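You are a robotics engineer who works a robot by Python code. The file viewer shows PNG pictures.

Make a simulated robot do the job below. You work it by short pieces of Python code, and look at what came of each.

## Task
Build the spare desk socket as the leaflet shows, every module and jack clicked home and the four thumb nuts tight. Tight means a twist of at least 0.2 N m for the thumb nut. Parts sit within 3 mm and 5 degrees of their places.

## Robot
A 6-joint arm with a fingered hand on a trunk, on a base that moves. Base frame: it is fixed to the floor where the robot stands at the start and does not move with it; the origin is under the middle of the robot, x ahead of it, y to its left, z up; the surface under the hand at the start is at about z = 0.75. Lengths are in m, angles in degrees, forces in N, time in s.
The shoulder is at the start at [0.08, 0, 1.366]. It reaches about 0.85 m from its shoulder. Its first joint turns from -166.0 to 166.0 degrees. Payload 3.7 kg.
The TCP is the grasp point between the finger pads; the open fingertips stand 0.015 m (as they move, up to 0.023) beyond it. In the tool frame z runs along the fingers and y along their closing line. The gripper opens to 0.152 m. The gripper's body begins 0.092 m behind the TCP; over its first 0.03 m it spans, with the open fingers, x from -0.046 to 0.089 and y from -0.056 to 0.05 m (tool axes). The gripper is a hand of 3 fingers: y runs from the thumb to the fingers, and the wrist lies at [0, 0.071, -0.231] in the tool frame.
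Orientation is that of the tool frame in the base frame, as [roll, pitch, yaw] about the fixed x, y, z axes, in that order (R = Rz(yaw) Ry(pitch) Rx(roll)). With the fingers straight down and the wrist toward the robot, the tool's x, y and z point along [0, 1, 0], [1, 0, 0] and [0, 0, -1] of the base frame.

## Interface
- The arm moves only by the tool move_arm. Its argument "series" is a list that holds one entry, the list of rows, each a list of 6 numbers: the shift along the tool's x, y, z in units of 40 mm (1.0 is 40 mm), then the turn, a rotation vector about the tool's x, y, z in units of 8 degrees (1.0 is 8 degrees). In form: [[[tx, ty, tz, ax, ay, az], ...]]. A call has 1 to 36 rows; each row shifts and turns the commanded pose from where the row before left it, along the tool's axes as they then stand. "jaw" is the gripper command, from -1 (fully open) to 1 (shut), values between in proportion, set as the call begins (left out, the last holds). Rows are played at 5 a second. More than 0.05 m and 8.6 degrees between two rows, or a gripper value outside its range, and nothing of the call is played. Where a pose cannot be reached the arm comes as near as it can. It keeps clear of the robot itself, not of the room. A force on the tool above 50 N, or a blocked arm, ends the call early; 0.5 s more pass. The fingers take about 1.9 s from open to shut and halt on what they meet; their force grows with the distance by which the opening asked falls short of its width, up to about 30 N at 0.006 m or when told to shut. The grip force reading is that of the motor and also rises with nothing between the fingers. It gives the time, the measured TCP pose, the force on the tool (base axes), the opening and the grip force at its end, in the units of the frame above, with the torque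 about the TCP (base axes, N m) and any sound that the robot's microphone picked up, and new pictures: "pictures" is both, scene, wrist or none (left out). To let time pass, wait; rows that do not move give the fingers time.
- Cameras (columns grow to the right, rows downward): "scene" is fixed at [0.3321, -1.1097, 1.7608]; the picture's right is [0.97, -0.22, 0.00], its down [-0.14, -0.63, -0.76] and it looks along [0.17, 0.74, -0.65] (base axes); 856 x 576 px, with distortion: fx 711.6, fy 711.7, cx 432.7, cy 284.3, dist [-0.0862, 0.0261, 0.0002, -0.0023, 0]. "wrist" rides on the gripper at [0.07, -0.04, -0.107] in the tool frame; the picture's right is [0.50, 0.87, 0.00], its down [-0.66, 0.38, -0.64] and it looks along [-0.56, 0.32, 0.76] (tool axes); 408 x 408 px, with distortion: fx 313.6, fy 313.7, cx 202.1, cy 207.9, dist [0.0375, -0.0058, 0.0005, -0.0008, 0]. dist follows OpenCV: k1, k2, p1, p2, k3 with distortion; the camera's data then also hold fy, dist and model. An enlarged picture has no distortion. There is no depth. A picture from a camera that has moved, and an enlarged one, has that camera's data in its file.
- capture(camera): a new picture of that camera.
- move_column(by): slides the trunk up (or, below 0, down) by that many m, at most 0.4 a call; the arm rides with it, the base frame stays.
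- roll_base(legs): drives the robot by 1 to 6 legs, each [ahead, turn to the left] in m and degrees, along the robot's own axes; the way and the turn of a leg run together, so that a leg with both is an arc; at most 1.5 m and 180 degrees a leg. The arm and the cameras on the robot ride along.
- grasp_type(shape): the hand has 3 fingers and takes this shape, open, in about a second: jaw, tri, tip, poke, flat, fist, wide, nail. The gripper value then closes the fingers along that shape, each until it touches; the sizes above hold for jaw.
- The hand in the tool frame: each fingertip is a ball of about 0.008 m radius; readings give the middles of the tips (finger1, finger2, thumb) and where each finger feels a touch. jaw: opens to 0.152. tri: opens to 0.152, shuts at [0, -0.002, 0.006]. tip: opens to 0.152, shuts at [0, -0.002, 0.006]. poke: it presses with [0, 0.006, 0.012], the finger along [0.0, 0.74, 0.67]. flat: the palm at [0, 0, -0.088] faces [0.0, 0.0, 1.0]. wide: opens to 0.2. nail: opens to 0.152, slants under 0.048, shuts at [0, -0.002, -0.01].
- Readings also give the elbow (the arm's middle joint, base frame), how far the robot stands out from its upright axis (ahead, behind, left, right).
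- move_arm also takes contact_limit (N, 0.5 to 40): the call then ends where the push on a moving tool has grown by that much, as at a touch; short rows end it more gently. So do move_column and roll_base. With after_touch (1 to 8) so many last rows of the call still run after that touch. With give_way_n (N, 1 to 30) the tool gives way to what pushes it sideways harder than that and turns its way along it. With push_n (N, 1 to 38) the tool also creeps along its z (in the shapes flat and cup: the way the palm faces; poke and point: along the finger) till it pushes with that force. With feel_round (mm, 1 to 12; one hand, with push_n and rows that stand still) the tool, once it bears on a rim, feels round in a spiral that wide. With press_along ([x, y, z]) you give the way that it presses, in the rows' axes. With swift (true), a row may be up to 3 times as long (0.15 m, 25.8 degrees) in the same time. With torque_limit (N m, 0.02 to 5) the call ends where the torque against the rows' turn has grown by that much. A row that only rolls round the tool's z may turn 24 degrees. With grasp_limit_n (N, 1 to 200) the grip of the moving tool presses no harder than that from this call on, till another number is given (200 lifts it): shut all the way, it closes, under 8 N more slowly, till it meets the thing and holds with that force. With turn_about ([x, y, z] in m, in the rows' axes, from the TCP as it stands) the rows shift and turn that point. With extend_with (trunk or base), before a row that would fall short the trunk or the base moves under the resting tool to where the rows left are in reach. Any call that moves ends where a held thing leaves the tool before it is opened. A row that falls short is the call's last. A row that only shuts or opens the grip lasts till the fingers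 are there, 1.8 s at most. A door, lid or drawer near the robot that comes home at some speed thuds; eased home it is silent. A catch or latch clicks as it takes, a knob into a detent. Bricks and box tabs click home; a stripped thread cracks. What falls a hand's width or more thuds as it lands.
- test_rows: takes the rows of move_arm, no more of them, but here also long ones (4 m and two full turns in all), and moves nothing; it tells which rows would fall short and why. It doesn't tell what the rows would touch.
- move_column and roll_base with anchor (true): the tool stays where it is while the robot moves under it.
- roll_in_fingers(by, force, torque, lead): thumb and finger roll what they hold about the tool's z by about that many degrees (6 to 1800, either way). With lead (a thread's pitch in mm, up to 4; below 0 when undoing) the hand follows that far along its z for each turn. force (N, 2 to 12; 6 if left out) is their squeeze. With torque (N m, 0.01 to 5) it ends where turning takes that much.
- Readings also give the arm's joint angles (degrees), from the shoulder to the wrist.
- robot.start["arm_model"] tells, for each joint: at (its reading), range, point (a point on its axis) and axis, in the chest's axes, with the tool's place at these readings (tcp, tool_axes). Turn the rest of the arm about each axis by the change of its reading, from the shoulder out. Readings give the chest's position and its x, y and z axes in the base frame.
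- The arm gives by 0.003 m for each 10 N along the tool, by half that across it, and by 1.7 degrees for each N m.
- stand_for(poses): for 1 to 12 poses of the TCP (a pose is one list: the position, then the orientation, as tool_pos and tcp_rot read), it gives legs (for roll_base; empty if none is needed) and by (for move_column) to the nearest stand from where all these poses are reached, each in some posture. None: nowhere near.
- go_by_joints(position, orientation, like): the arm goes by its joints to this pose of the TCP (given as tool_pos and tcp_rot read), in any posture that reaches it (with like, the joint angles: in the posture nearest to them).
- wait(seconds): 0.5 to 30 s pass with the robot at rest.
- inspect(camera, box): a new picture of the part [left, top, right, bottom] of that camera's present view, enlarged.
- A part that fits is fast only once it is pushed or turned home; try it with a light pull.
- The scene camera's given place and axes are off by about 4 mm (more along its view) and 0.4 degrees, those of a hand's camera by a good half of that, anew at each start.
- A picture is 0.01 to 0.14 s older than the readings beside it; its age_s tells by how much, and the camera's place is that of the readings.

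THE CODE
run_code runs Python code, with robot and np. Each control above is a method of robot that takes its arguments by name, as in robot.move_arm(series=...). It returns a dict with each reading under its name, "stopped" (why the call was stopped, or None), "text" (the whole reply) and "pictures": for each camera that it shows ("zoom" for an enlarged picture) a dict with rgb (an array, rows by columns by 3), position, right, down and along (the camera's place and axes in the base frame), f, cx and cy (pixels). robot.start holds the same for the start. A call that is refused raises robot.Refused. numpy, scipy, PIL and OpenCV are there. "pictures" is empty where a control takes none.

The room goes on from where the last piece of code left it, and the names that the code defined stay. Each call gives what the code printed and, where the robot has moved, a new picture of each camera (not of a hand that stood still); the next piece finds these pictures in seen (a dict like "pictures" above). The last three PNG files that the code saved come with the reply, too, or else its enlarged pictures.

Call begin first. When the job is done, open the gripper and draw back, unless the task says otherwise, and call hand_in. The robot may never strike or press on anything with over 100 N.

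Request:
begin()

```text
The code runs in /workdir/runs/start0.
clock: 0.0
tool_pos: [0.513, 0.3089, 1.0154]
tcp_rot: [-179.9, 0.0, 90.0]
ft_force: [0.2, -0.1, 0.0]
ft_torque: [0.0, 0.0, -0.01]
opening: 0.1521
grip_force: 0.1
shape: jaw
fingertips: [[0.0731, 0.042, 0.0064], [-0.0721, 0.0417, 0.0064], [-0.0004, -0.084, 0.0057]]
joint angles: [-31.4, 77.5, 0.0, 2.3, 21.5, -113.9, 34.2]
elbow: [0.3713, 0.1799, 1.327]
trunk travel left (down, up): [-0.727, 0.113]
robot x, y, heading: [-0.0055, 0.0023, 0.0]
stands out: [0.647, 0.268, 0.404, 0.304]
chest position: [0.0004, 0.0, 1.3674]
chest axes: [[1.0, 0.0, 0.0], [0.0, 1.0, -0.0001], [0.0, 0.0001, 1.0]]
at 0 s; pictures: scene, wrist
```

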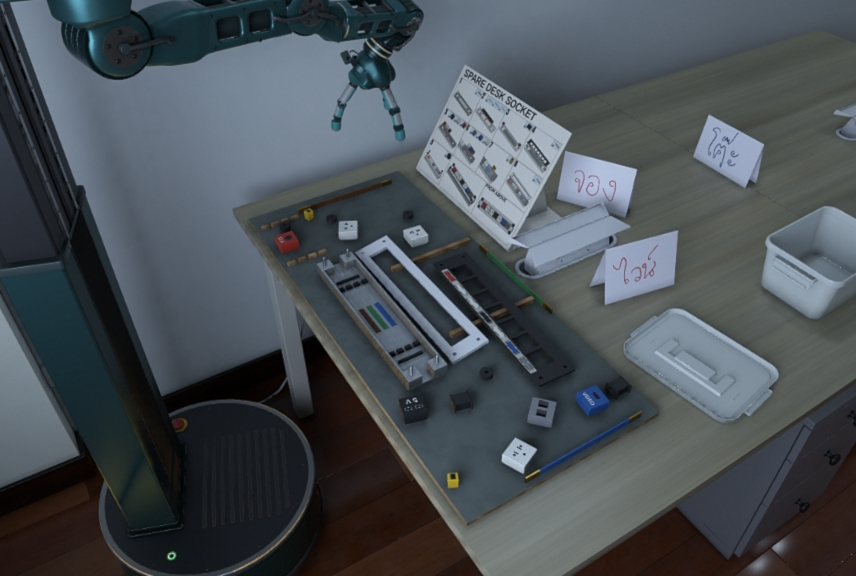

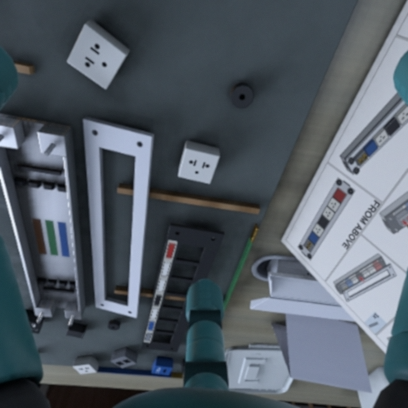

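```python
import numpy as np, cv2
from PIL import Image
print(robot.start.keys())
print(robot.start['arm_model'])
r=robot.inspect(camera='scene',box=[410,55,580,255]); Image.fromarray(r['pictures']['zoom']['rgb']).save('a.png')
print({k:v for k,v in r['pictures']['zoom'].items() if k!='rgb'}, r['pictures']['zoom']['rgb'].shape)
r=robot.inspect(camera='scene',box=[240,160,480,340]); Image.fromarray(r['pictures']['zoom']['rgb']).save('b.png')
r=robot.inspect(camera='scene',box=[380,320,670,530]); Image.fromarray(r['pictures']['zoom']['rgb']).save('c.png')
```

```text
dict_keys(['stopped', 'text', 'clock', 'tool_pos', 'tcp_rot', 'ft_force', 'ft_torque', 'opening', 'grip_force', 'shape', 'fingertips', 'joint angles', 'elbow', 'trunk travel left (down, up)', 'robot x, y, heading', 'stands out', 'chest position', 'chest axes', 'pictures', 'arm_model'])
{'at': [-31.44, 77.52, 0.0, 2.29, 21.51, -113.91, 34.15], 'range': [[-164.0, 164.0], [-66.0, 124.0], [0.0, 0.0], [2.0, 147.0], [-164.0, 164.0], [-115.0, 55.0], [-172.0, 172.0]], 'point': [[0.0799, -0.0002, 0.0983], [0.0799, -0.0002, 0.0001], [0.1652, 0.052, -0.0221], [0.3707, 0.1776, -0.0394], [0.4358, 0.2174, -0.0888], [0.5852, 0.3087, -0.1202], [0.5401, 0.3087, -0.1738]], 'axis': [[0.0, 0.0001, -1.0], [0.5216, -0.8532, -0.0001], [0.0, 0.0, 0.0], [0.5216, -0.8532, -0.0001], [0.8398, 0.5134, -0.1768], [0.4299, -0.8276, -0.3609], [-0.6436, -0.0006, -0.7654]], 'slides': [False, False, False, False, False, False, False], 'tcp': [0.5143, 0.3086, -0.3507], 'tool_axes': [[-0.0003, 1.0, -0.0005], [1.0, 0.0003, -0.001], [-0.001, -0.0005, -1.0]]}
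{'position': array([ 0.3321, -1.1097,  1.7608]), 'right': array([ 0.975 , -0.2224,  0.    ]), 'down': array([-0.1448, -0.6349, -0.7589]), 'along': array([ 0.1688,  0.7399, -0.6512]), 'f': 2013.8, 'cx': 248.4, 'cy': 657.7, 'age_s': 0.076} (575, 856, 3)
at 0 s; pictures: a.png, b.png, c.png
```

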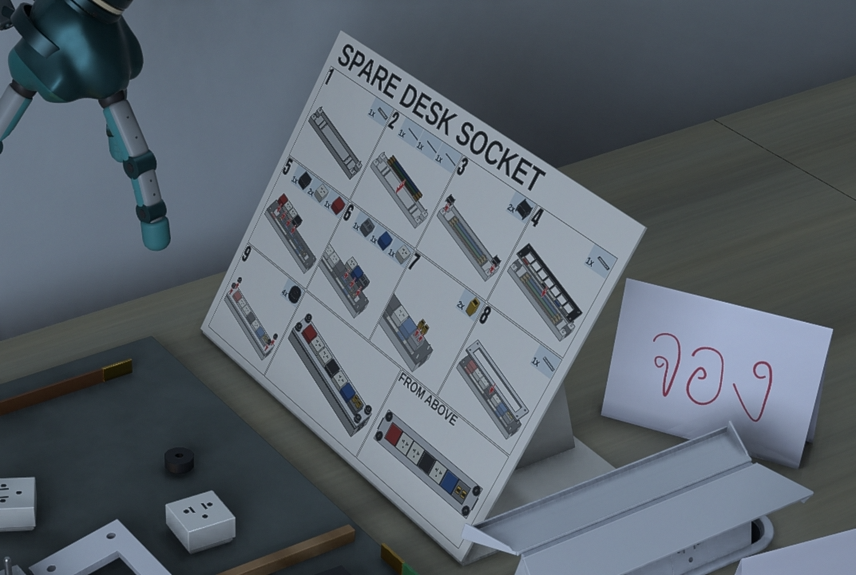

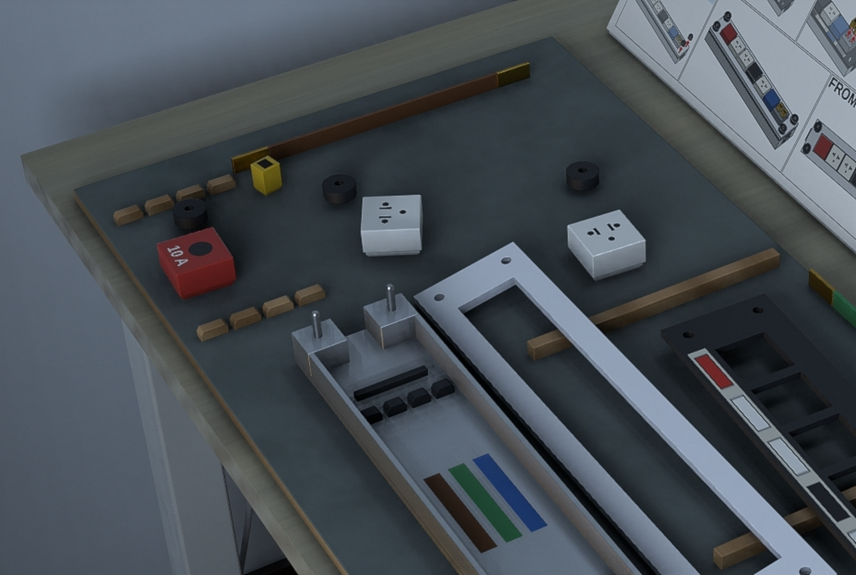

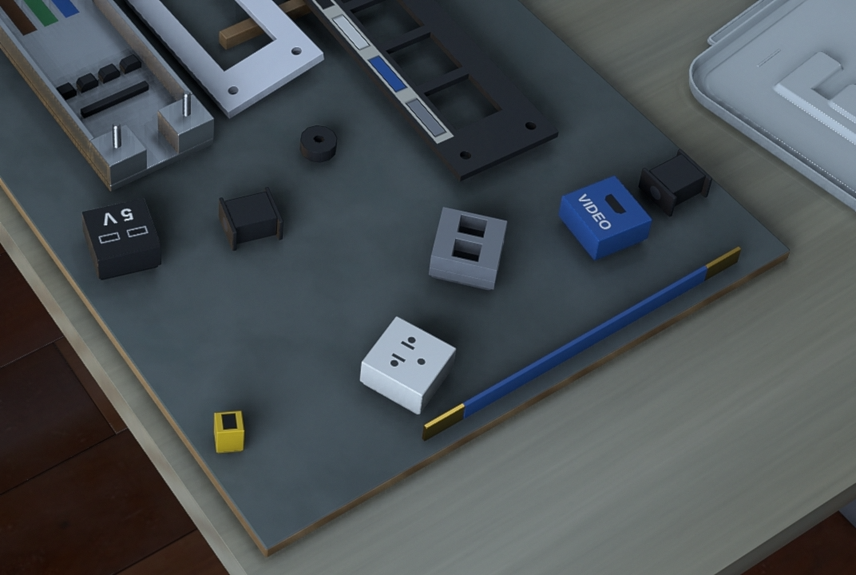

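```python
def zoom(cam,box,name=None):
    r=robot.inspect(camera=cam,box=[float(b) for b in box]); p=r['pictures']['zoom']
    if name: Image.fromarray(p['rgb']).save(name)
    return p
def ray(p,u,v):
    d=p['right']*(u-p['cx'])/p['f']+p['down']*(v-p['cy'])/p.get('fy',p['f'])+p['along']
    return d/np.linalg.norm(d)
def proj(p,X):
    d=np.asarray(X,float)-p['position']
    z=d@p['along']
    return np.stack([p['cx']+p['f']*(d@p['right'])/z, p['cy']+p.get('fy',p['f'])*(d@p['down'])/z],-1)
z1=zoom('scene',[435,75,578,171],'a.png')
z2=zoom('scene',[415,110,558,206],'b.png')
z3=zoom('scene',[425,155,568,251],'c.png')
print(z1['f'],z1['rgb'].shape)
print({k:v for k,v in robot.start['pictures']['wrist'].items() if k!='rgb'})
print({k:v for k,v in robot.start['pictures']['scene'].items() if k!='rgb'})
```

```text
4161.6 (575, 856, 3)
{'position': array([0.476 , 0.3784, 1.1219]), 'right': array([ 0.8663,  0.4995, -0.001 ]), 'down': array([ 0.3825, -0.6621,  0.6444]), 'along': array([ 0.3213, -0.5587, -0.7646]), 'f': 313.6, 'cx': 202.1, 'cy': 207.9, 'fy': 313.7, 'dist': array([ 0.0375, -0.0058,  0.0005, -0.0008,  0.    ]), 'model': 'radial', 'age_s': 0.037}
{'position': array([ 0.3321, -1.1097,  1.7608]), 'right': array([ 0.975 , -0.2224,  0.    ]), 'down': array([-0.1448, -0.6349, -0.7589]), 'along': array([ 0.1688,  0.7399, -0.6512]), 'f': 711.6, 'cx': 432.7, 'cy': 284.3, 'fy': 711.7, 'dist': array([-0.0862,  0.0261,  0.0002, -0.0023,  0.    ]), 'model': 'radial', 'age_s': 0.076}
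at 0 s; pictures: a.png, b.png, c.png
```

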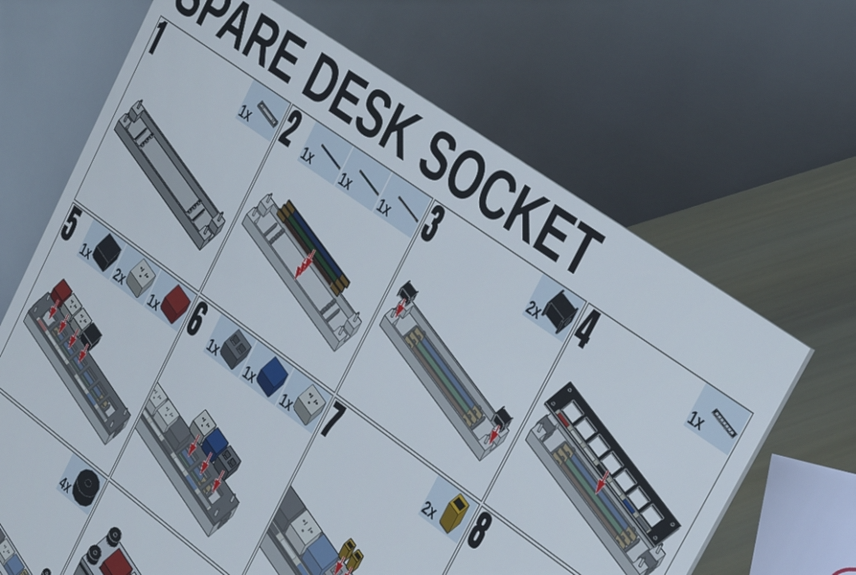

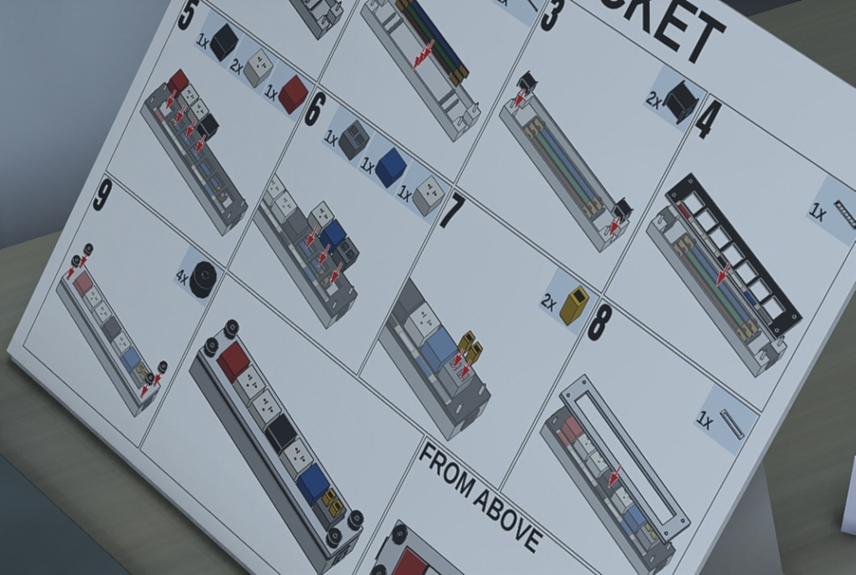

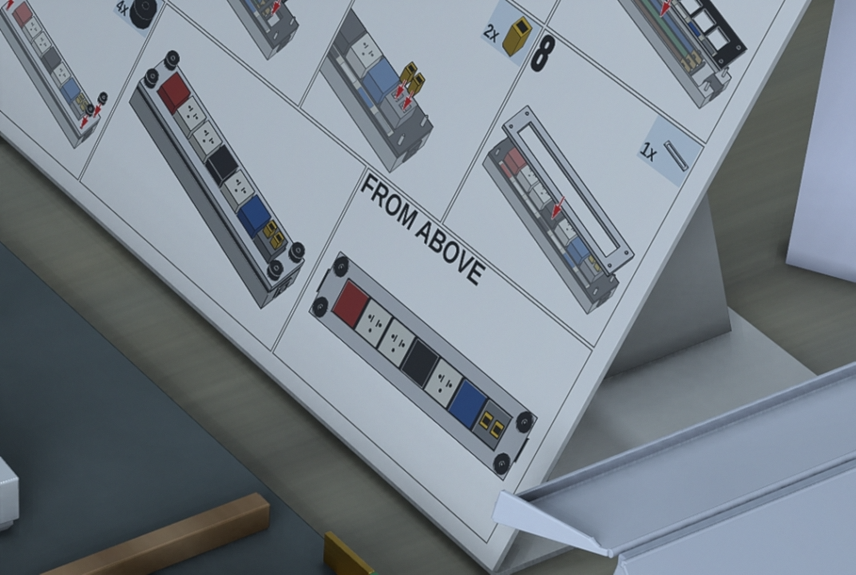

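```python
from scipy.spatial.transform import Rotation as Rot
def projd(p,X):
    d=np.asarray(X,float)-p['position']
    z=d@p['along']; x=(d@p['right'])/z; y=(d@p['down'])/z
    if 'dist' in p and p['dist'] is not None:
        k1,k2,p1,p2,k3=p['dist']; r2=x*x+y*y; k=1+k1*r2+k2*r2*r2+k3*r2**3
        x,y=x*k+2*p1*x*y+p2*(r2+2*x*x), y*k+p1*(r2+2*y*y)+2*p2*x*y
    return np.stack([p['cx']+p['f']*x,p['cy']+p.get('fy',p['f'])*y],-1)
def rayd(p,u,v):
    if 'dist' in p and p['dist'] is not None:
        K=np.array([[p['f'],0,p['cx']],[0,p.get('fy',p['f']),p['cy']],[0,0,1]])
        x,y=cv2.undistortPoints(np.array([[[u,v]]],float),K,np.array(p['dist']))[0,0]
    else:
        x=(u-p['cx'])/p['f']; y=(v-p['cy'])/p['f']
    d=p['right']*x+p['down']*y+p['along']
    return d/np.linalg.norm(d)
def onz(p,u,v,z):
    d=rayd(p,u,v); return p['position']+d*(z-p['position'][2])/d[2]
def ortho(ps,x0,x1,y0,y1,z,res=0.0005,grid=0.05,name=None):
    # picture up = +x, picture right = -y
    if isinstance(ps,dict): ps=[ps]
    xs=np.arange(x1,x0,-res); ys=np.arange(y1,y0,-res)
    X,Y=np.meshgrid(xs,ys,indexing='ij'); P=np.stack([X,Y,np.full_like(X,z)],-1)
    out=np.zeros(X.shape+(3,),np.uint8)
    for p in ps:
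        uv=projd(p,P).astype(np.float32)
        h,w=p['rgb'].shape[:2]
        m=(uv[...,0]>1)&(uv[...,0]<w-2)&(uv[...,1]>1)&(uv[...,1]<h-2)
        im=cv2.remap(np.ascontiguousarray(p['rgb']),uv[...,0],uv[...,1],cv2.INTER_CUBIC)
        out[m]=im[m]
    if grid:
        o=out.copy()
        for x in np.arange(np.ceil(x0/grid)*grid,x1,grid):
            r=int(round((x1-x)/res)); cv2.line(o,(0,r),(o.shape[1],r),(255,255,0),1)
        for y in np.arange(np.ceil(y0/grid)*grid,y1,grid):
            c=int(round((y1-y)/res)); cv2.line(o,(c,0),(c,o.shape[0]),(255,255,0),1)
        out=cv2.addWeighted(o,0.25,out,0.75,0)
        for x in np.arange(np.ceil(x0/grid)*grid,x1,grid):
            r=int(round((x1-x)/res)); cv2.putText(out,'%.3f'%x,(2,r-2),0,0.4,(255,255,0),1)
        for y in np.arange(np.ceil(y0/grid)*grid,y1,grid):
            c=int(round((y1-y)/res)); cv2.putText(out,'%.3f'%y,(c+2,12),0,0.4,(255,255,0),1)
    if name: Image.fromarray(out).save(name)
    return out
zs=[]
for v in range(150,520,85):
    for u in range(230,660,130):
        zs.append(zoom('scene',[u,v,u+150,v+101]))
scene0=zs
o=ortho(zs,0.22,0.80,-0.50,0.50,0.755,res=0.0007,name='a.png')
# leaflet
q=np.float32([[341,31],[646,228],[461,566],[201,331]])
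p=zoom('scene',[410,55,580,255])
rays=np.array([rayd(p,*c) for c in q])
lz=[zoom('scene',b) for b in ([435,55,578,151],[435,100,578,196],[405,110,548,206],[425,160,568,256])]
B=[onz(p,*q[2],0.752),onz(p,*q[3],0.752)];print(B)
W,H=1500,1060
Hm=cv2.getPerspectiveTransform(np.float32([[0,0],[W,0],[W,H],[0,H]]),q)
g=np.stack(np.meshgrid(np.arange(W),np.arange(H)),-1).astype(np.float32)
uv=cv2.perspectiveTransform(g.reshape(1,-1,2),Hm).reshape(H,W,2)
D=p['right']*((uv[...,0:1]-p['cx'])/p['f'])+p['down']*((uv[...,1:2]-p['cy'])/p['f'])+p['along']+p['position']
out=np.zeros((H,W,3),np.uint8)
for pp in lz:
    uv=projd(pp,D).astype(np.float32);h,w=pp['rgb'].shape[:2]
    m=(uv[...,0]>1)&(uv[...,0]<w-2)&(uv[...,1]>1)&(uv[...,1]<h-2)
    out[m]=cv2.remap(pp['rgb'],uv[...,0],uv[...,1],cv2.INTER_CUBIC)[m]
Image.fromarray(out).save('b.png')
```

```text
Traceback (most recent call last):
  File "code3", line 48, in <module>
    zs.append(zoom('scene',[u,v,u+150,v+101]))
              ~~~~^^^^^^^^^^^^^^^^^^^^^^^^^^^
  File "code2", line 3, in zoom
    r=robot.inspect(camera=cam,box=[float(b) for b in box]); p=r['pictures']['zoom']
Refused: 591.0 is not a number from 0 to 576
at 0 s; pictures: 021_zoom.png, 022_zoom.png, 023_zoom.png
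```

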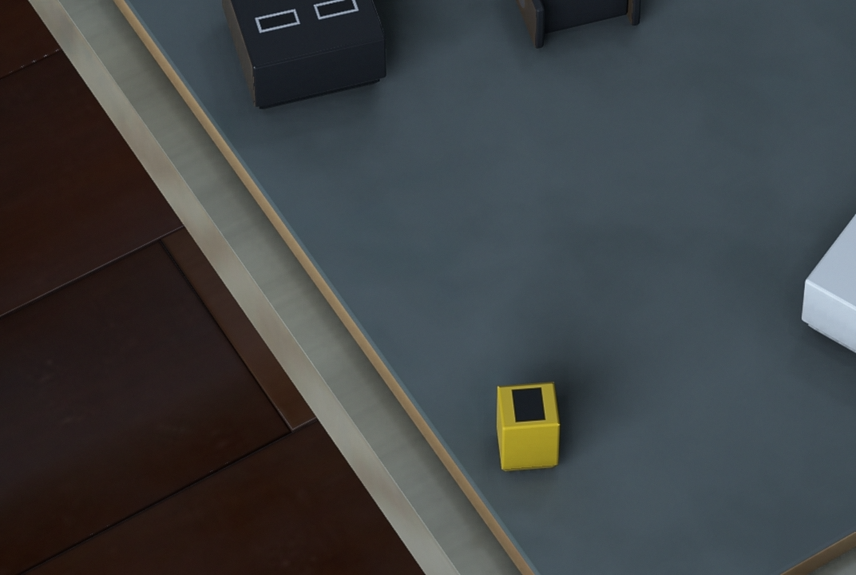

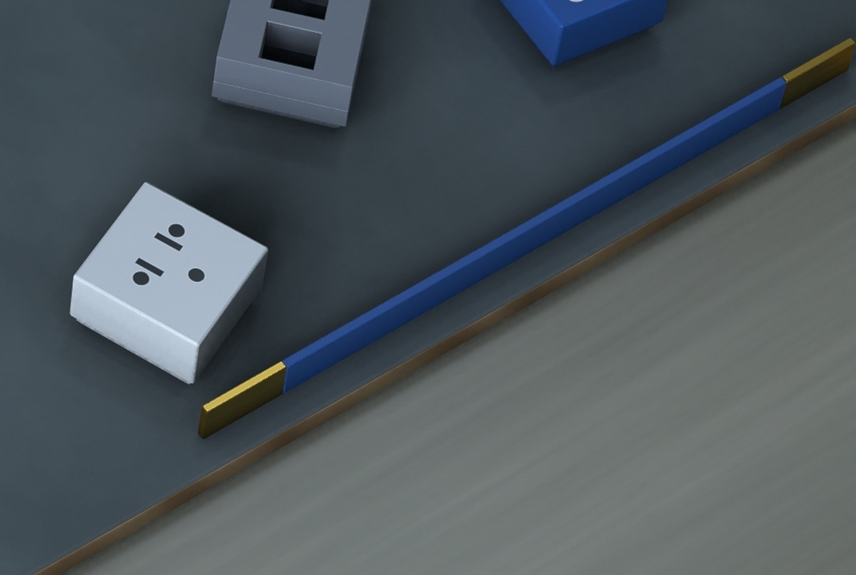

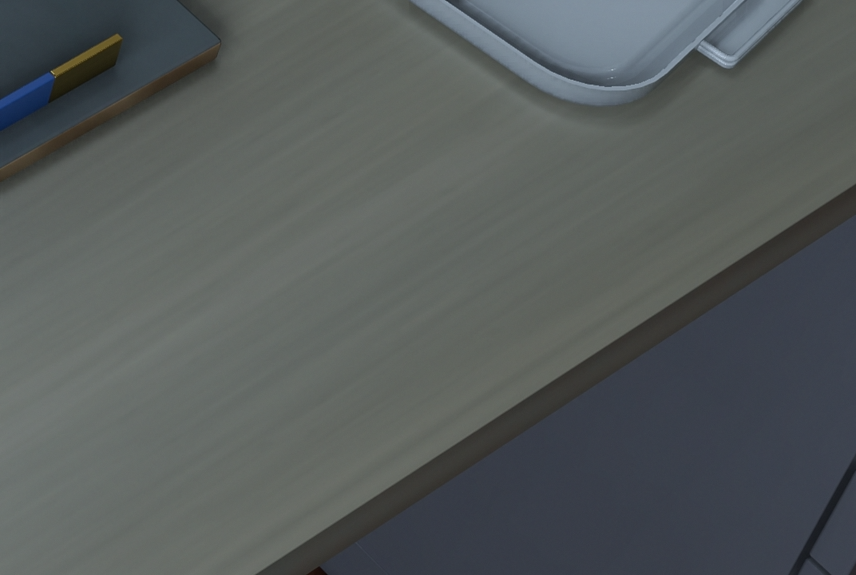

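```python
zs.append(zoom('scene',[420,460,570,561]))
scene0=zs
o=ortho(zs,0.22,0.80,-0.50,0.50,0.755,res=0.0007,name='a.png')
q=np.float32([[341,31],[646,228],[461,566],[201,331]])
p=zoom('scene',[410,55,580,255])
lz=[zoom('scene',b) for b in ([435,55,578,151],[435,100,578,196],[405,110,548,206],[425,160,568,256])]
B=[onz(p,*q[2],0.752),onz(p,*q[3],0.752)];print(B)
W,H=1500,1060
Hm=cv2.getPerspectiveTransform(np.float32([[0,0],[W,0],[W,H],[0,H]]),q)
g=np.stack(np.meshgrid(np.arange(W),np.arange(H)),-1).astype(np.float32)
uv=cv2.perspectiveTransform(g.reshape(1,-1,2),Hm).reshape(H,W,2)
D=p['right']*((uv[...,0:1]-p['cx'])/p['f'])+p['down']*((uv[...,1:2]-p['cy'])/p['f'])+p['along']+p['position']
out=np.zeros((H,W,3),np.uint8)
for pp in lz:
    uv=projd(pp,D).astype(np.float32);h,w=pp['rgb'].shape[:2]
    m=(uv[...,0]>1)&(uv[...,0]<w-2)&(uv[...,1]>1)&(uv[...,1]<h-2)
    out[m]=cv2.remap(pp['rgb'],uv[...,0],uv[...,1],cv2.INTER_CUBIC)[m]
Image.fromarray(out).save('b.png')
```

```text
[array([0.78742857, 0.10962891, 0.752     ]), array([0.65559459, 0.51049655, 0.752     ])]
at 0 s; pictures: a.png, b.png
```

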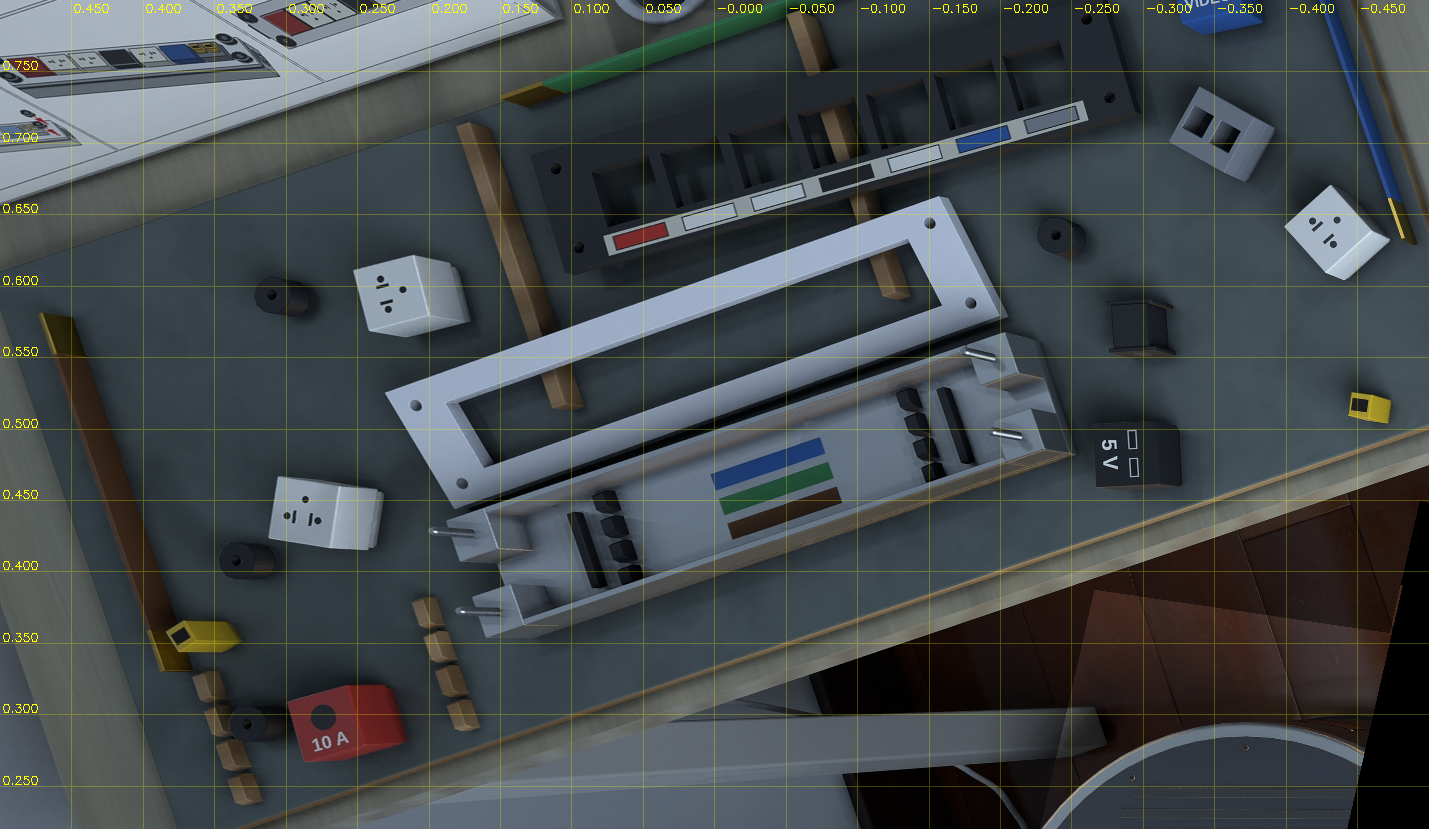

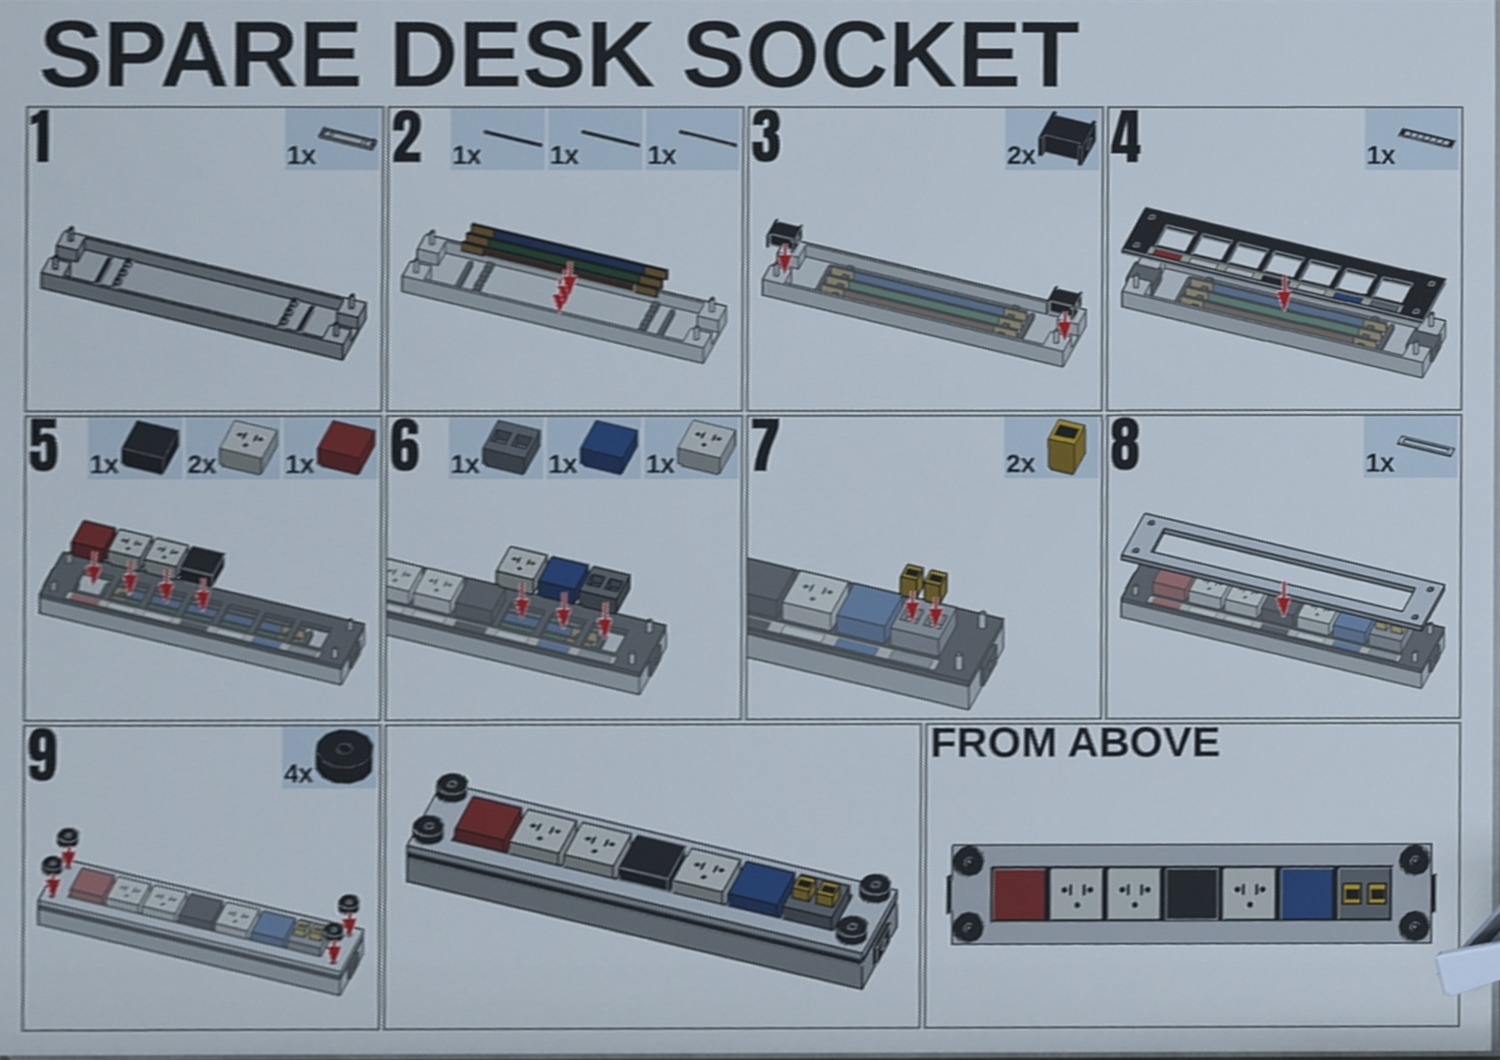

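```python
Z=[0,0,0,0,0,0]
for sh in ['jaw','tri','tip','nail']:
    r=robot.grasp_type(shape=sh)
    print(sh)
    for j in [-1,-0.5,0,0.3,0.5,0.7,0.85,1]:
        r=robot.move_arm(series=[[Z]*3],jaw=j)
        print(j,r['opening'],r['grip_force'],r['fingertips'],r['clock'])
print(r['text'])
```

```text
jaw
-1 0.1521 0.1 [[0.0731, 0.042, 0.0064], [-0.0721, 0.0417, 0.0064], [-0.0004, -0.084, 0.0057]] 1.6
-0.5 0.1117 0.1 [[0.0568, 0.0328, 0.0057], [-0.0563, 0.033, 0.0064], [0.0002, -0.0651, 0.0063]] 3.6
0 0.0756 0.0 [[0.0397, 0.0231, 0.0057], [-0.0409, 0.0238, 0.0059], [0.0003, -0.0463, 0.0061]] 5.2
0.3 0.0524 0.1 [[0.0299, 0.0164, 0.0059], [-0.0301, 0.0174, 0.0061], [0.0002, -0.0353, 0.0059]] 6.6
0.5 0.0366 0.0 [[0.0223, 0.0129, 0.0062], [-0.0225, 0.0126, 0.0066], [0.0004, -0.0268, 0.0066]] 8.0
0.7 0.0226 0.0 [[0.0159, 0.0089, 0.0057], [-0.0159, 0.0092, 0.0062], [0.0, -0.0188, 0.0059]] 9.2
0.85 0.0118 0.1 [[0.0086, 0.0045, 0.0037], [-0.0093, 0.005, 0.0033], [0.0, -0.0118, 0.0052]] 10.5
1 0.0 30.0 [[0.0054, 0.0031, 0.0048], [-0.0046, 0.0026, 0.0051], [0.0001, -0.0063, 0.0044]] 11.7
tri
-1 0.1515 0.0 [[0.073, 0.0423, 0.0059], [-0.073, 0.0421, 0.0057], [-0.0003, -0.085, 0.006]] 13.4
-0.5 0.1107 0.0 [[0.0572, 0.0326, 0.0058], [-0.0573, 0.0334, 0.0058], [-0.0004, -0.0652, 0.0055]] 15.1
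0 0.0752 0.0 [[0.0393, 0.0228, 0.0059], [-0.0391, 0.0227, 0.006], [-0.0004, -0.0463, 0.0063]] 16.6
0.3 0.0525 0.0 [[0.0297, 0.0173, 0.0068], [-0.03, 0.0172, 0.0054], [0.0001, -0.0346, 0.0062]] 18.1
0.5 0.0366 0.0 [[0.0223, 0.0132, 0.0068], [-0.0236, 0.013, 0.0057], [-0.0001, -0.0271, 0.0069]] 19.4
0.7 0.0237 0.1 [[0.0168, 0.0101, 0.0061], [-0.0163, 0.0104, 0.0061], [-0.0002, -0.0206, 0.0059]] 20.9
0.85 0.0122 0.1 [[0.0106, 0.0068, 0.0066], [-0.0115, 0.0071, 0.0061], [0.0006, -0.0143, 0.0061]] 22.2
1 0.0 29.9 [[0.0054, 0.0037, 0.0055], [-0.0055, 0.0019, 0.0062], [0.0001, -0.007, 0.006]] 23.6
tip
-1 0.152 0.0 [[0.0728, 0.041, 0.0059], [-0.0735, 0.0421, 0.0063], [0.0002, -0.0849, 0.0062]] 25.2
-0.5 0.1109 0.0 [[0.0558, 0.0316, 0.0064], [-0.0554, 0.0313, 0.0058], [-0.0001, -0.0641, 0.0061]] 27.0
0 0.0746 0.0 [[0.0405, 0.0237, 0.0059], [-0.0401, 0.0232, 0.0062], [-0.0001, -0.0465, 0.0059]] 28.6
0.3 0.0518 0.1 [[0.0285, 0.0179, 0.0061], [-0.0295, 0.0168, 0.0057], [-0.0003, -0.0356, 0.0062]] 30.0
0.5 0.0374 0.1 [[0.0246, 0.0138, 0.0058], [-0.0235, 0.0141, 0.0061], [-0.0002, -0.0269, 0.0058]] 31.4
0.7 0.0231 0.1 [[0.0158, 0.0074, 0.0051], [-0.0145, 0.008, 0.0048], [0.0001, -0.0182, 0.0047]] 32.6
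0.85 0.0123 0.1 [[0.0126, 0.006, 0.0063], [-0.0115, 0.0066, 0.0054], [0.0002, -0.0132, 0.0064]] 33.7
1 0.0001 30.1 [[0.0052, 0.0028, 0.0057], [-0.0047, 0.0027, 0.0067], [0.0003, -0.0061, 0.0058]] 34.9
nail
-1 0.151 0.1 [[0.0721, 0.0422, 0.0066], [-0.0728, 0.0423, 0.0062], [0.0002, -0.0843, 0.0064]] 36.6
-0.5 0.1122 0.2 [[0.0557, 0.0326, 0.0055], [-0.0566, 0.0333, 0.006], [0.0004, -0.0664, 0.0062]] 38.2
0 0.0751 0.0 [[0.0389, 0.0238, 0.0063], [-0.0389, 0.0231, 0.0055], [-0.0001, -0.0458, 0.0057]] 39.9
0.3 0.0525 0.1 [[0.03, 0.0172, -0.0057], [-0.0305, 0.0166, -0.006], [0.0002, -0.0354, -0.007]] 41.6
0.5 0.0374 0.1 [[0.023, 0.013, -0.0096], [-0.0231, 0.0125, -0.0102], [0.0003, -0.0265, -0.0108]] 43.0
0.7 0.0218 0.1 [[0.0175, 0.0102, -0.0108], [-0.0168, 0.0091, -0.0101], [-0.0001, -0.0198, -0.0102]] 44.5
0.85 0.0101 0.1 [[0.0088, 0.0057, -0.0111], [-0.0088, 0.0049, -0.0117], [0.0002, -0.0122, -0.0126]] 45.5
1 0.0 29.9 [[0.0061, 0.0031, -0.0098], [-0.0062, 0.0033, -0.0103], [-0.0003, -0.0057, -0.0116]] 46.8
clock: 46.8
tool_pos: [0.5131, 0.3089, 1.0154]
tcp_rot: [-179.9, 0.0, 90.0]
ft_force: [0.6, 0.0, -0.1]
mean force: [0.05, -0.09, -0.13]
ft_torque: [0.01, 0.01, -0.02]
opening: 0.0
grip_force: 29.9
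shape: nail
fingertips: [[0.0061, 0.0031, -0.0098], [-0.0062, 0.0033, -0.0103], [-0.0003, -0.0057, -0.0116]]
joint angles: [-31.4, 77.5, 0.0, 2.3, 21.5, -113.9, 34.2]
elbow: [0.3713, 0.1799, 1.327]
joints allow a turn about the tool's z of: [0.0, 0.0]
trunk travel left (down, up): [-0.727, 0.113]
robot x, y, heading: [-0.0055, 0.0023, 0.0]
stands out: [0.647, 0.268, 0.404, 0.304]
chest position: [0.0004, 0.0, 1.3674]
chest axes: [[1.0, 0.0, -0.0001], [0.0, 1.0, -0.0001], [0.0001, 0.0001, 1.0]]
at 47 s; pictures: scene, wrist
```

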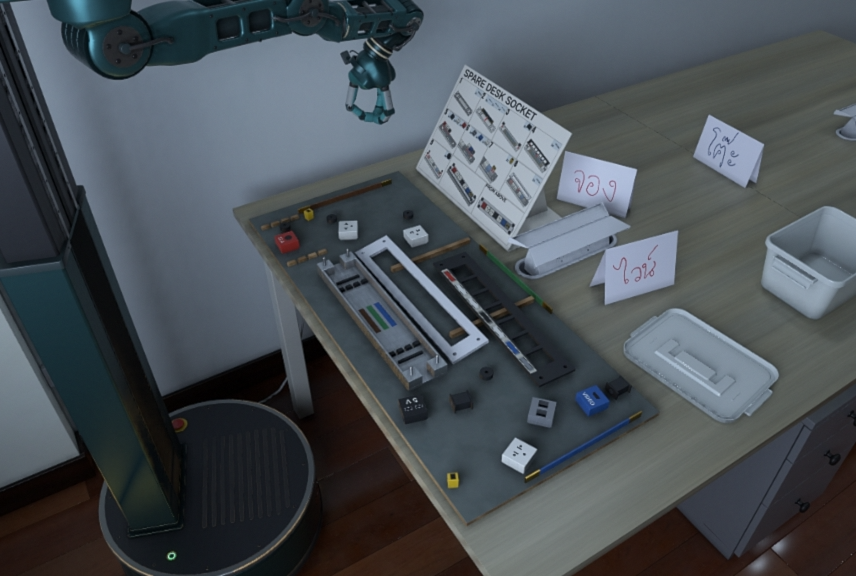

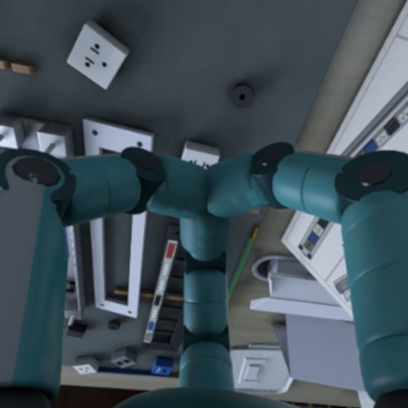

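```python
AM=robot.start['arm_model']
Q0=np.array(AM['at']);RNG=np.array(AM['range']);PT=np.array(AM['point']);AX=np.array(AM['axis'],float)
for i in range(7):
    if np.linalg.norm(AX[i])>0: AX[i]/=np.linalg.norm(AX[i])
TCP0=np.array(AM['tcp']);TR0=np.array(AM['tool_axes']).T
TR0=Rot.from_matrix(TR0).as_matrix()
IDX=[0,1,3,4,5,6]
def rodr(a,t):
    K=np.array([[0,-a[2],a[1]],[a[2],0,-a[0]],[-a[1],a[0],0]])
    return np.eye(3)+np.sin(t)*K+(1-np.cos(t))*K@K
def fk(q,full=False):
    R=np.eye(3);t=np.zeros(3);pts=[];axs=[]
    for i in IDX:
        pts.append(R@PT[i]+t);axs.append(R@AX[i])
        Ri=rodr(AX[i],np.radians(q[i]-Q0[i])); ti=PT[i]-Ri@PT[i]
        t=R@ti+t;R=R@Ri
    p=R@TCP0+t;RR=R@TR0
    return (p,RR,np.array(pts),np.array(axs)) if full else (p,RR)
def ik(p,R,q,n=60):
    q=np.array(q,float)
    for k in range(n):
        pp,RR,pts,axs=fk(q,True)
        e=np.r_[p-pp,0.3*Rot.from_matrix(R@RR.T).as_rotvec()]
        if np.linalg.norm(e)<1e-5:break
        J=np.vstack([np.cross(axs,pp-pts).T,0.3*axs.T])
        dq=np.degrees(J.T@np.linalg.solve(J@J.T+1e-4*np.eye(6),e))
        m=np.abs(dq).max()
        if m>20:dq*=20/m
        q[IDX]+=dq;q=np.clip(q,RNG[:,0],RNG[:,1])
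    return q,np.linalg.norm(e)
def Rdown(psi):
    # psi: heading (deg) of the tool's y axis (thumb -> fingers) in the base frame
    c,s=np.cos(np.radians(psi)),np.sin(np.radians(psi))
    y=np.array([c,s,0]);z=np.array([0,0,-1.]);x=np.cross(y,z)
    return np.array([x,y,z]).T
print(Rdown(0))
p,R,pts,axs=fk(Q0,True);print(pts,axs)
print('tool frame joints',(pts-p)@R, axs@R)
rng=np.random.default_rng(0)
def allik(p,R,n=10):
    sols=[]
    for k in range(n):
        q=rng.uniform(RNG[:,0],RNG[:,1]);q[0]=-np.degrees(np.arctan2(p[1],p[0]-0.08));q[1]=rng.uniform(20,100)
        q,e=ik(p,R,q)
        if e<1e-3 and not any(np.abs(q-s).max()<2 for s in sols): sols.append(q)
    return sols
import time;t0=time.time()
for dz in [-0.6,-0.45]:
  for rr in [0.4,0.55]:
    print('dz',dz,'r',rr)
    for psi in range(-180,180,45):
        print('  ',psi,[np.round(s).astype(int).tolist() for s in allik(np.array([rr,0,dz]),Rdown(psi),6)])
print(time.time()-t0)
```

```text
[[-0.  1.  0.]
 [ 1.  0.  0.]
 [ 0.  0. -1.]]
[[ 7.990e-02 -2.000e-04  9.830e-02]
 [ 7.990e-02 -2.000e-04  1.000e-04]
 [ 3.707e-01  1.776e-01 -3.940e-02]
 [ 4.358e-01  2.174e-01 -8.880e-02]
 [ 5.852e-01  3.087e-01 -1.202e-01]
 [ 5.401e-01  3.087e-01 -1.738e-01]] [[ 0.00000000e+00  9.99999995e-05 -9.99999995e-01]
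 [ 5.21595616e-01 -8.53192829e-01 -9.99991595e-05]
 [ 5.21595616e-01 -8.53192829e-01 -9.99991595e-05]
 [ 8.39757241e-01  5.13373860e-01 -1.76790998e-01]
 [ 4.29903315e-01 -8.27606381e-01 -3.60902783e-01]
 [-6.43581182e-01 -5.99982457e-04 -7.65377621e-01]]
tool frame joints [[-3.08893951e-01 -4.34941359e-01 -4.48410906e-01]
 [-3.08844866e-01 -4.34843152e-01 -3.50210967e-01]
 [-1.31112465e-01 -1.43950512e-01 -3.11090697e-01]
 [-9.13073255e-02 -7.87892139e-02 -2.61775729e-01]
 [-3.65030755e-05  7.06694742e-02 -2.30570801e-01]
 [ 3.83013243e-06  2.56231028e-02 -1.76925738e-01]] [[ 5.99849645e-04  1.00010430e-03  9.99999320e-01]
 [-8.53349243e-01  5.21339687e-01  5.16705755e-06]
 [-8.53349243e-01  5.21339687e-01  5.16705755e-06]
 [ 5.13210004e-01  8.40087471e-01  1.75694430e-01]
 [-8.27554921e-01  4.30015935e-01  3.60886613e-01]
 [-2.41734870e-05 -6.42815577e-01  7.66020975e-01]]
dz -0.6 r 0.4
   -180 []
   -135 [[10, -4, 0, 96, 34, -70, 119]]
   -90 [[12, 5, 0, 85, 39, -98, 81]]
   -45 []
   0 []
   45 []
   90 [[-12, 5, 0, 85, -39, -98, -81]]
   135 [[-10, -4, 0, 96, -34, -70, -119]]
dz -0.6 r 0.55
   -180 []
   -135 [[7, 24, 0, 59, 36, -60, 116]]
   -90 [[9, 40, 0, 28, 40, -79, 69]]
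   -45 []
   0 []
   45 []
   90 [[-9, 40, 0, 28, -40, -79, -69]]
   135 [[-7, 24, 0, 59, -36, -60, -116]]
dz -0.45 r 0.4
   -180 []
   -135 [[10, 1, 0, 124, 32, -98, 137]]
   -90 []
   -45 []
   0 []
   45 []
   90 []
   135 [[-10, 1, 0, 124, -32, -98, -137]]
dz -0.45 r 0.55
   -180 []
   -135 [[7, 24, 0, 91, 30, -88, 134]]
   -90 [[9, 33, 0, 75, 42, -109, 95]]
   -45 []
   0 []
   45 []
   90 [[-9, 33, 0, 75, -42, -109, -95]]
   135 [[-7, 24, 0, 91, -30, -88, -134]]
4.685310125350952
at 47 s; pictures: none, as the robot has not moved
```

```python
def seedq(p,psi):
    az=np.degrees(np.arctan2(p[1],p[0]-0.08)); rel=(psi-az+180)%360-180
    return np.array([-az,25,0,60,-35*np.sin(np.radians(rel)),-85,-0.92*rel])
def margin(q):
    return min(min(q[i]-RNG[i,0],RNG[i,1]-q[i]) for i in IDX)
t0=time.time()
print(' '*16+''.join('%4d'%a for a in range(0,181,15)))
for dz in [-0.7,-0.6,-0.5,-0.4,-0.3,-0.2]:
  for rr in [0.3,0.4,0.5,0.6,0.7,0.8]:
    s=''
    for psi in range(0,181,15):
        p=np.array([rr,0,dz]);q,e=ik(p,Rdown(psi),seedq(p,psi),30)
        s+='%4d'%margin(q) if e<1e-3 else '   .'
    print('dz %.2f r %.2f '%(dz,rr),s)
print(time.time()-t0)
```

```text
0  15  30  45  60  75  90 105 120 135 150 165 180
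dz -0.70 r 0.30     7   7   9  12  17  23  30  38  48  51  49  32   .
dz -0.70 r 0.40     .   .  19  25  26  30  36  44  53  63  51  26   .
dz -0.70 r 0.50     .   .   .   .   .   .   .   .   .  29  37  31   .
dz -0.70 r 0.60     .   .   .   .   .   .   .   .   .   .   .   .   .
dz -0.70 r 0.70     .   .   .   .   .   .   .   .   .   .   .   .   .
dz -0.70 r 0.80     .   .   .   .   .   .   .   .   .   .   .   .   .
dz -0.60 r 0.30     .   .   .   .   .   4  12  21  32  37  35  20   .
dz -0.60 r 0.40     .   .   .   .   1   8  16  25  35  44  36  15   .
dz -0.60 r 0.50     .   .  11  13  14  19  25  32  41  49  35  15   .
dz -0.60 r 0.60     .   .   .   .   .   .   .   .   .  29  38  19   .
dz -0.60 r 0.70     .   .   .   .   .   .   .   .   .   .   .   .   .
dz -0.60 r 0.80     .   .   .   .   .   .   .   .   .   .   .   .   .
dz -0.50 r 0.30     .   .   .   .   .   .   .   5  14  16  14  13   .
dz -0.50 r 0.40     .   .   .   .   .   .   0   9  17  26  26  10   .
dz -0.50 r 0.50     .   .   .   .   .   0   7  15  23  31  26   9   .
dz -0.50 r 0.60     .   .   .   .   .  18  23  28  35  41  29  11   .
dz -0.50 r 0.70     .   .   .   .   .   .   .   .   .   .   .   .   .
dz -0.50 r 0.80     .   .   .   .   .   .   .   .   .   .   .   .   .
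dz -0.40 r 0.30     .   .   .   .   .   .   .   .   .   .   .   .   .
dz -0.40 r 0.40     .   .   .   .   .   .   .   .   0   7  12   4   .
dz -0.40 r 0.50     .   .   .   .   .   .   .   1   8  14  18   5   .
dz -0.40 r 0.60     .   .   0   .   .   0   6  12  19  25  21   7   .
dz -0.40 r 0.70     .   .   .   .   .   .   .   .   .  32  29  10   .
dz -0.40 r 0.80     .   .   .   .   .   .   .   .   .   .   .   .   .
dz -0.30 r 0.30     .   .   .   .   .   .   .   .   .   .   .   .   .
dz -0.30 r 0.40     .   .   .   .   .   .   .   .   .   .   .   .   .
dz -0.30 r 0.50     .   .   .   .   .   .   .   .   .   .   1   1   .
dz -0.30 r 0.60     .   .   .   .   .   .   .   1   6  11  14   3   .
dz -0.30 r 0.70     .   .   .   .   .   .   .   .  27  30  22   7   .
dz -0.30 r 0.80     .   .   .   .   .   .   .   .   .   .   .   .   .
dz -0.20 r 0.30     .   .   .   .   .   .   .   .   .   .   .   .   .
dz -0.20 r 0.40     .   .   .   .   .   .   .   .   .   .   .   .   .
dz -0.20 r 0.50     .   .   .   .   .   .   .   .   .   .   .   .   .
dz -0.20 r 0.60     .   .   .   .   .   .   .   .   .   0   2   1   .
dz -0.20 r 0.70     .   .   .   .   .   .   .  17  18  21  18   5   .
dz -0.20 r 0.80     .   .   .   .   .   .   .   .   .   .   .   .   .
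5.390941619873047
at 47 s; pictures: none, as the robot has not moved
```

```python
S={}
def upd(r):
    global S
    S={k:v for k,v in r.items() if k!='pictures'}
    return r
def cur():
    return np.array(S['tool_pos'],float), Rot.from_euler('xyz',S['tcp_rot'],degrees=True).as_matrix()
def chest():
    return np.array(S['chest position'],float), np.array(S['chest axes'],float).T
TH=18.7
def setframe(th):
    global TH,UH,VH
    TH=th;VH=np.array([np.cos(np.radians(th)),np.sin(np.radians(th)),0]);UH=np.array([VH[1],-VH[0],0])
setframe(18.7)
def Wp(u,v,z): return u*UH+v*VH+np.array([0,0,z])
def uvz(p): p=np.asarray(p,float);return np.stack([p@UH,p@VH,p[...,2]],-1)
def Rw(a): return Rdown(TH+a)
def head(R): return (np.degrees(np.arctan2(R[1,1],R[0,1]))-TH+180)%360-180
def eul(R): return Rot.from_matrix(R).as_euler('xyz',degrees=True).tolist()
def st(r=None):
    p,R=cur()
    print('t',S['clock'],'uvz',np.round(uvz(p),4),'head %.1f'%head(R),'tilt %.1f'%np.degrees(np.arccos(min(1,-R[2,2]))),'F',S.get('mean force',S['ft_force']),'T',S['ft_torque'],'open',S['opening'],'gf',S['grip_force'],'q',S['joint angles'],'ch %.3f'%S['chest position'][2],'STOP:'+str(S['stopped']) if S.get('stopped') else '')
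    for l in S['text'].split('\n'):
        if not any(l.startswith(k) for k in ['clock','tool_pos','tcp_rot','ft_','mean force','opening','grip_force','shape','fingertips','joint angles','elbow','joints allow','trunk travel','robot x','stands out','chest ']): print('   |',l)
def mkrows(p0,R0,p1,R1,step=0.03,astep=7.0,n=None):
    rv=Rot.from_matrix(R0.T@R1).as_rotvec()
    if n is None: n=max(1,int(np.ceil(max(np.linalg.norm(p1-p0)/step,np.degrees(np.linalg.norm(rv))/astep)-1e-9)))
    rows=[];R=R0.copy();dR=Rot.from_rotvec(rv/n).as_matrix()
    for i in range(n):
        rows.append(list(R.T@(p1-p0)/n/0.04)+list(np.degrees(rv/n)/8));R=R@dR
    return [[float(x) for x in r] for r in rows]
def pathcheck(p1,R1,n=12):
    p0,R0=cur();c,C=chest();q=np.array(S['joint angles'],float);rv=Rot.from_matrix(R0.T@R1).as_rotvec();mm=999
    for t in np.linspace(0,1,n+1)[1:]:
        q,e=ik(C.T@(p0+(p1-p0)*t-c),C.T@R0@Rot.from_rotvec(rv*t).as_matrix(),q,30)
        if e>1e-3: return -1,q,t
        mm=min(mm,margin(q))
    return mm,q,1
def arm(rows,**kw):
    return upd(robot.move_arm(series=[rows],**kw))
def goto(p1,R1=None,step=0.03,astep=7.0,check=True,fix=0,**kw):
    p0,R0=cur();p1=np.asarray(p1,float)
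    if R1 is None:R1=R0
    if check:
        m,q,t=pathcheck(p1,R1)
        if m<0: raise RuntimeError('path not reachable at t=%.2f q=%s'%(t,np.round(q)))
    rows=mkrows(p0,R0,p1,R1,step,astep)
    for i in range(0,len(rows),36):
        r=arm(rows[i:i+36],**kw)
        if r['stopped']: print('stopped:',r['stopped']);return r
    for k in range(fix):
        p0,R0=cur()
        if np.linalg.norm(p0-p1)<0.0004 and np.degrees(Rot.from_matrix(R0.T@R1).magnitude())<0.25:break
        r=arm(mkrows(p0,R0,p1,R1,step,astep)+[Z])
    return r
def solve(p,R,side=None):
    c,C=chest();pc=C.T@(p-c);Rc=C.T@R
    psi=np.degrees(np.arctan2(Rc[1,1],Rc[0,1]))
    q,e=ik(pc,Rc,seedq(pc,psi),60)
    return (margin(q) if e<1e-3 else -1),q
def gj(p,R):
    m,q=solve(p,R)
    if m<0: raise RuntimeError('no ik %s'%np.round(q))
    return upd(robot.go_by_joints(position=[float(x) for x in p],orientation=eul(R),like=[float(x) for x in q]))
def col(by,**kw): return upd(robot.move_column(by=float(by),**kw))
def cap(cam='wrist'): return robot.capture(camera=cam)['pictures'][cam]
upd(robot.grasp_type(shape='jaw'));st()
arm([Z],jaw=-1)
col(0.10);st()
for tgt in [(Wp(-0.1,0.48,0.93),Rw(-110)),(Wp(-0.1,0.48,0.93),Rw(-130))]:
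    print(solve(*tgt))
gj(Wp(-0.1,0.48,0.95),Rw(-120));st()
```

```text
t 47.6 uvz [-0.1281  0.585   1.0154] head -18.7 tilt 0.1 F [-0.3, 0.8, -1.3] T [-0.01, -0.01, 0.02] open 0.1458 gf 0.1 q [-31.4, 77.5, 0.0, 2.3, 21.5, -113.9, 34.2] ch 1.367 
t 49.8 uvz [-0.127   0.5866  1.1149] head -18.7 tilt 0.1 F [0.2, 0.0, 0.0] T [0.01, 0.02, 0.02] open 0.152 gf 0.1 q [-31.4, 77.3, 0.0, 2.4, 21.5, -113.9, 34.1] ch 1.466 
(np.float64(34.16707052747712), array([-27.61589164,  14.67696273,   0.        ,  86.31376323,
        34.75362012, -80.83292947, 119.48764846]))
(np.float64(32.22853085062587), array([-30.03263249,  11.44181367,   0.        ,  90.91497708,
        25.15335943, -70.93752078, 139.77146915]))
t 52.9 uvz [-0.0988  0.4796  0.9504] head -119.9 tilt 0.2 F [0.5, 0.8, 0.0] T [0.01, 0.02, -0.04] open 0.152 gf 0.1 q [-28.5, 13.3, 0.0, 92.9, 30.3, -79.5, 131.2] ch 1.465
at 53 s; pictures: scene, wrist
```

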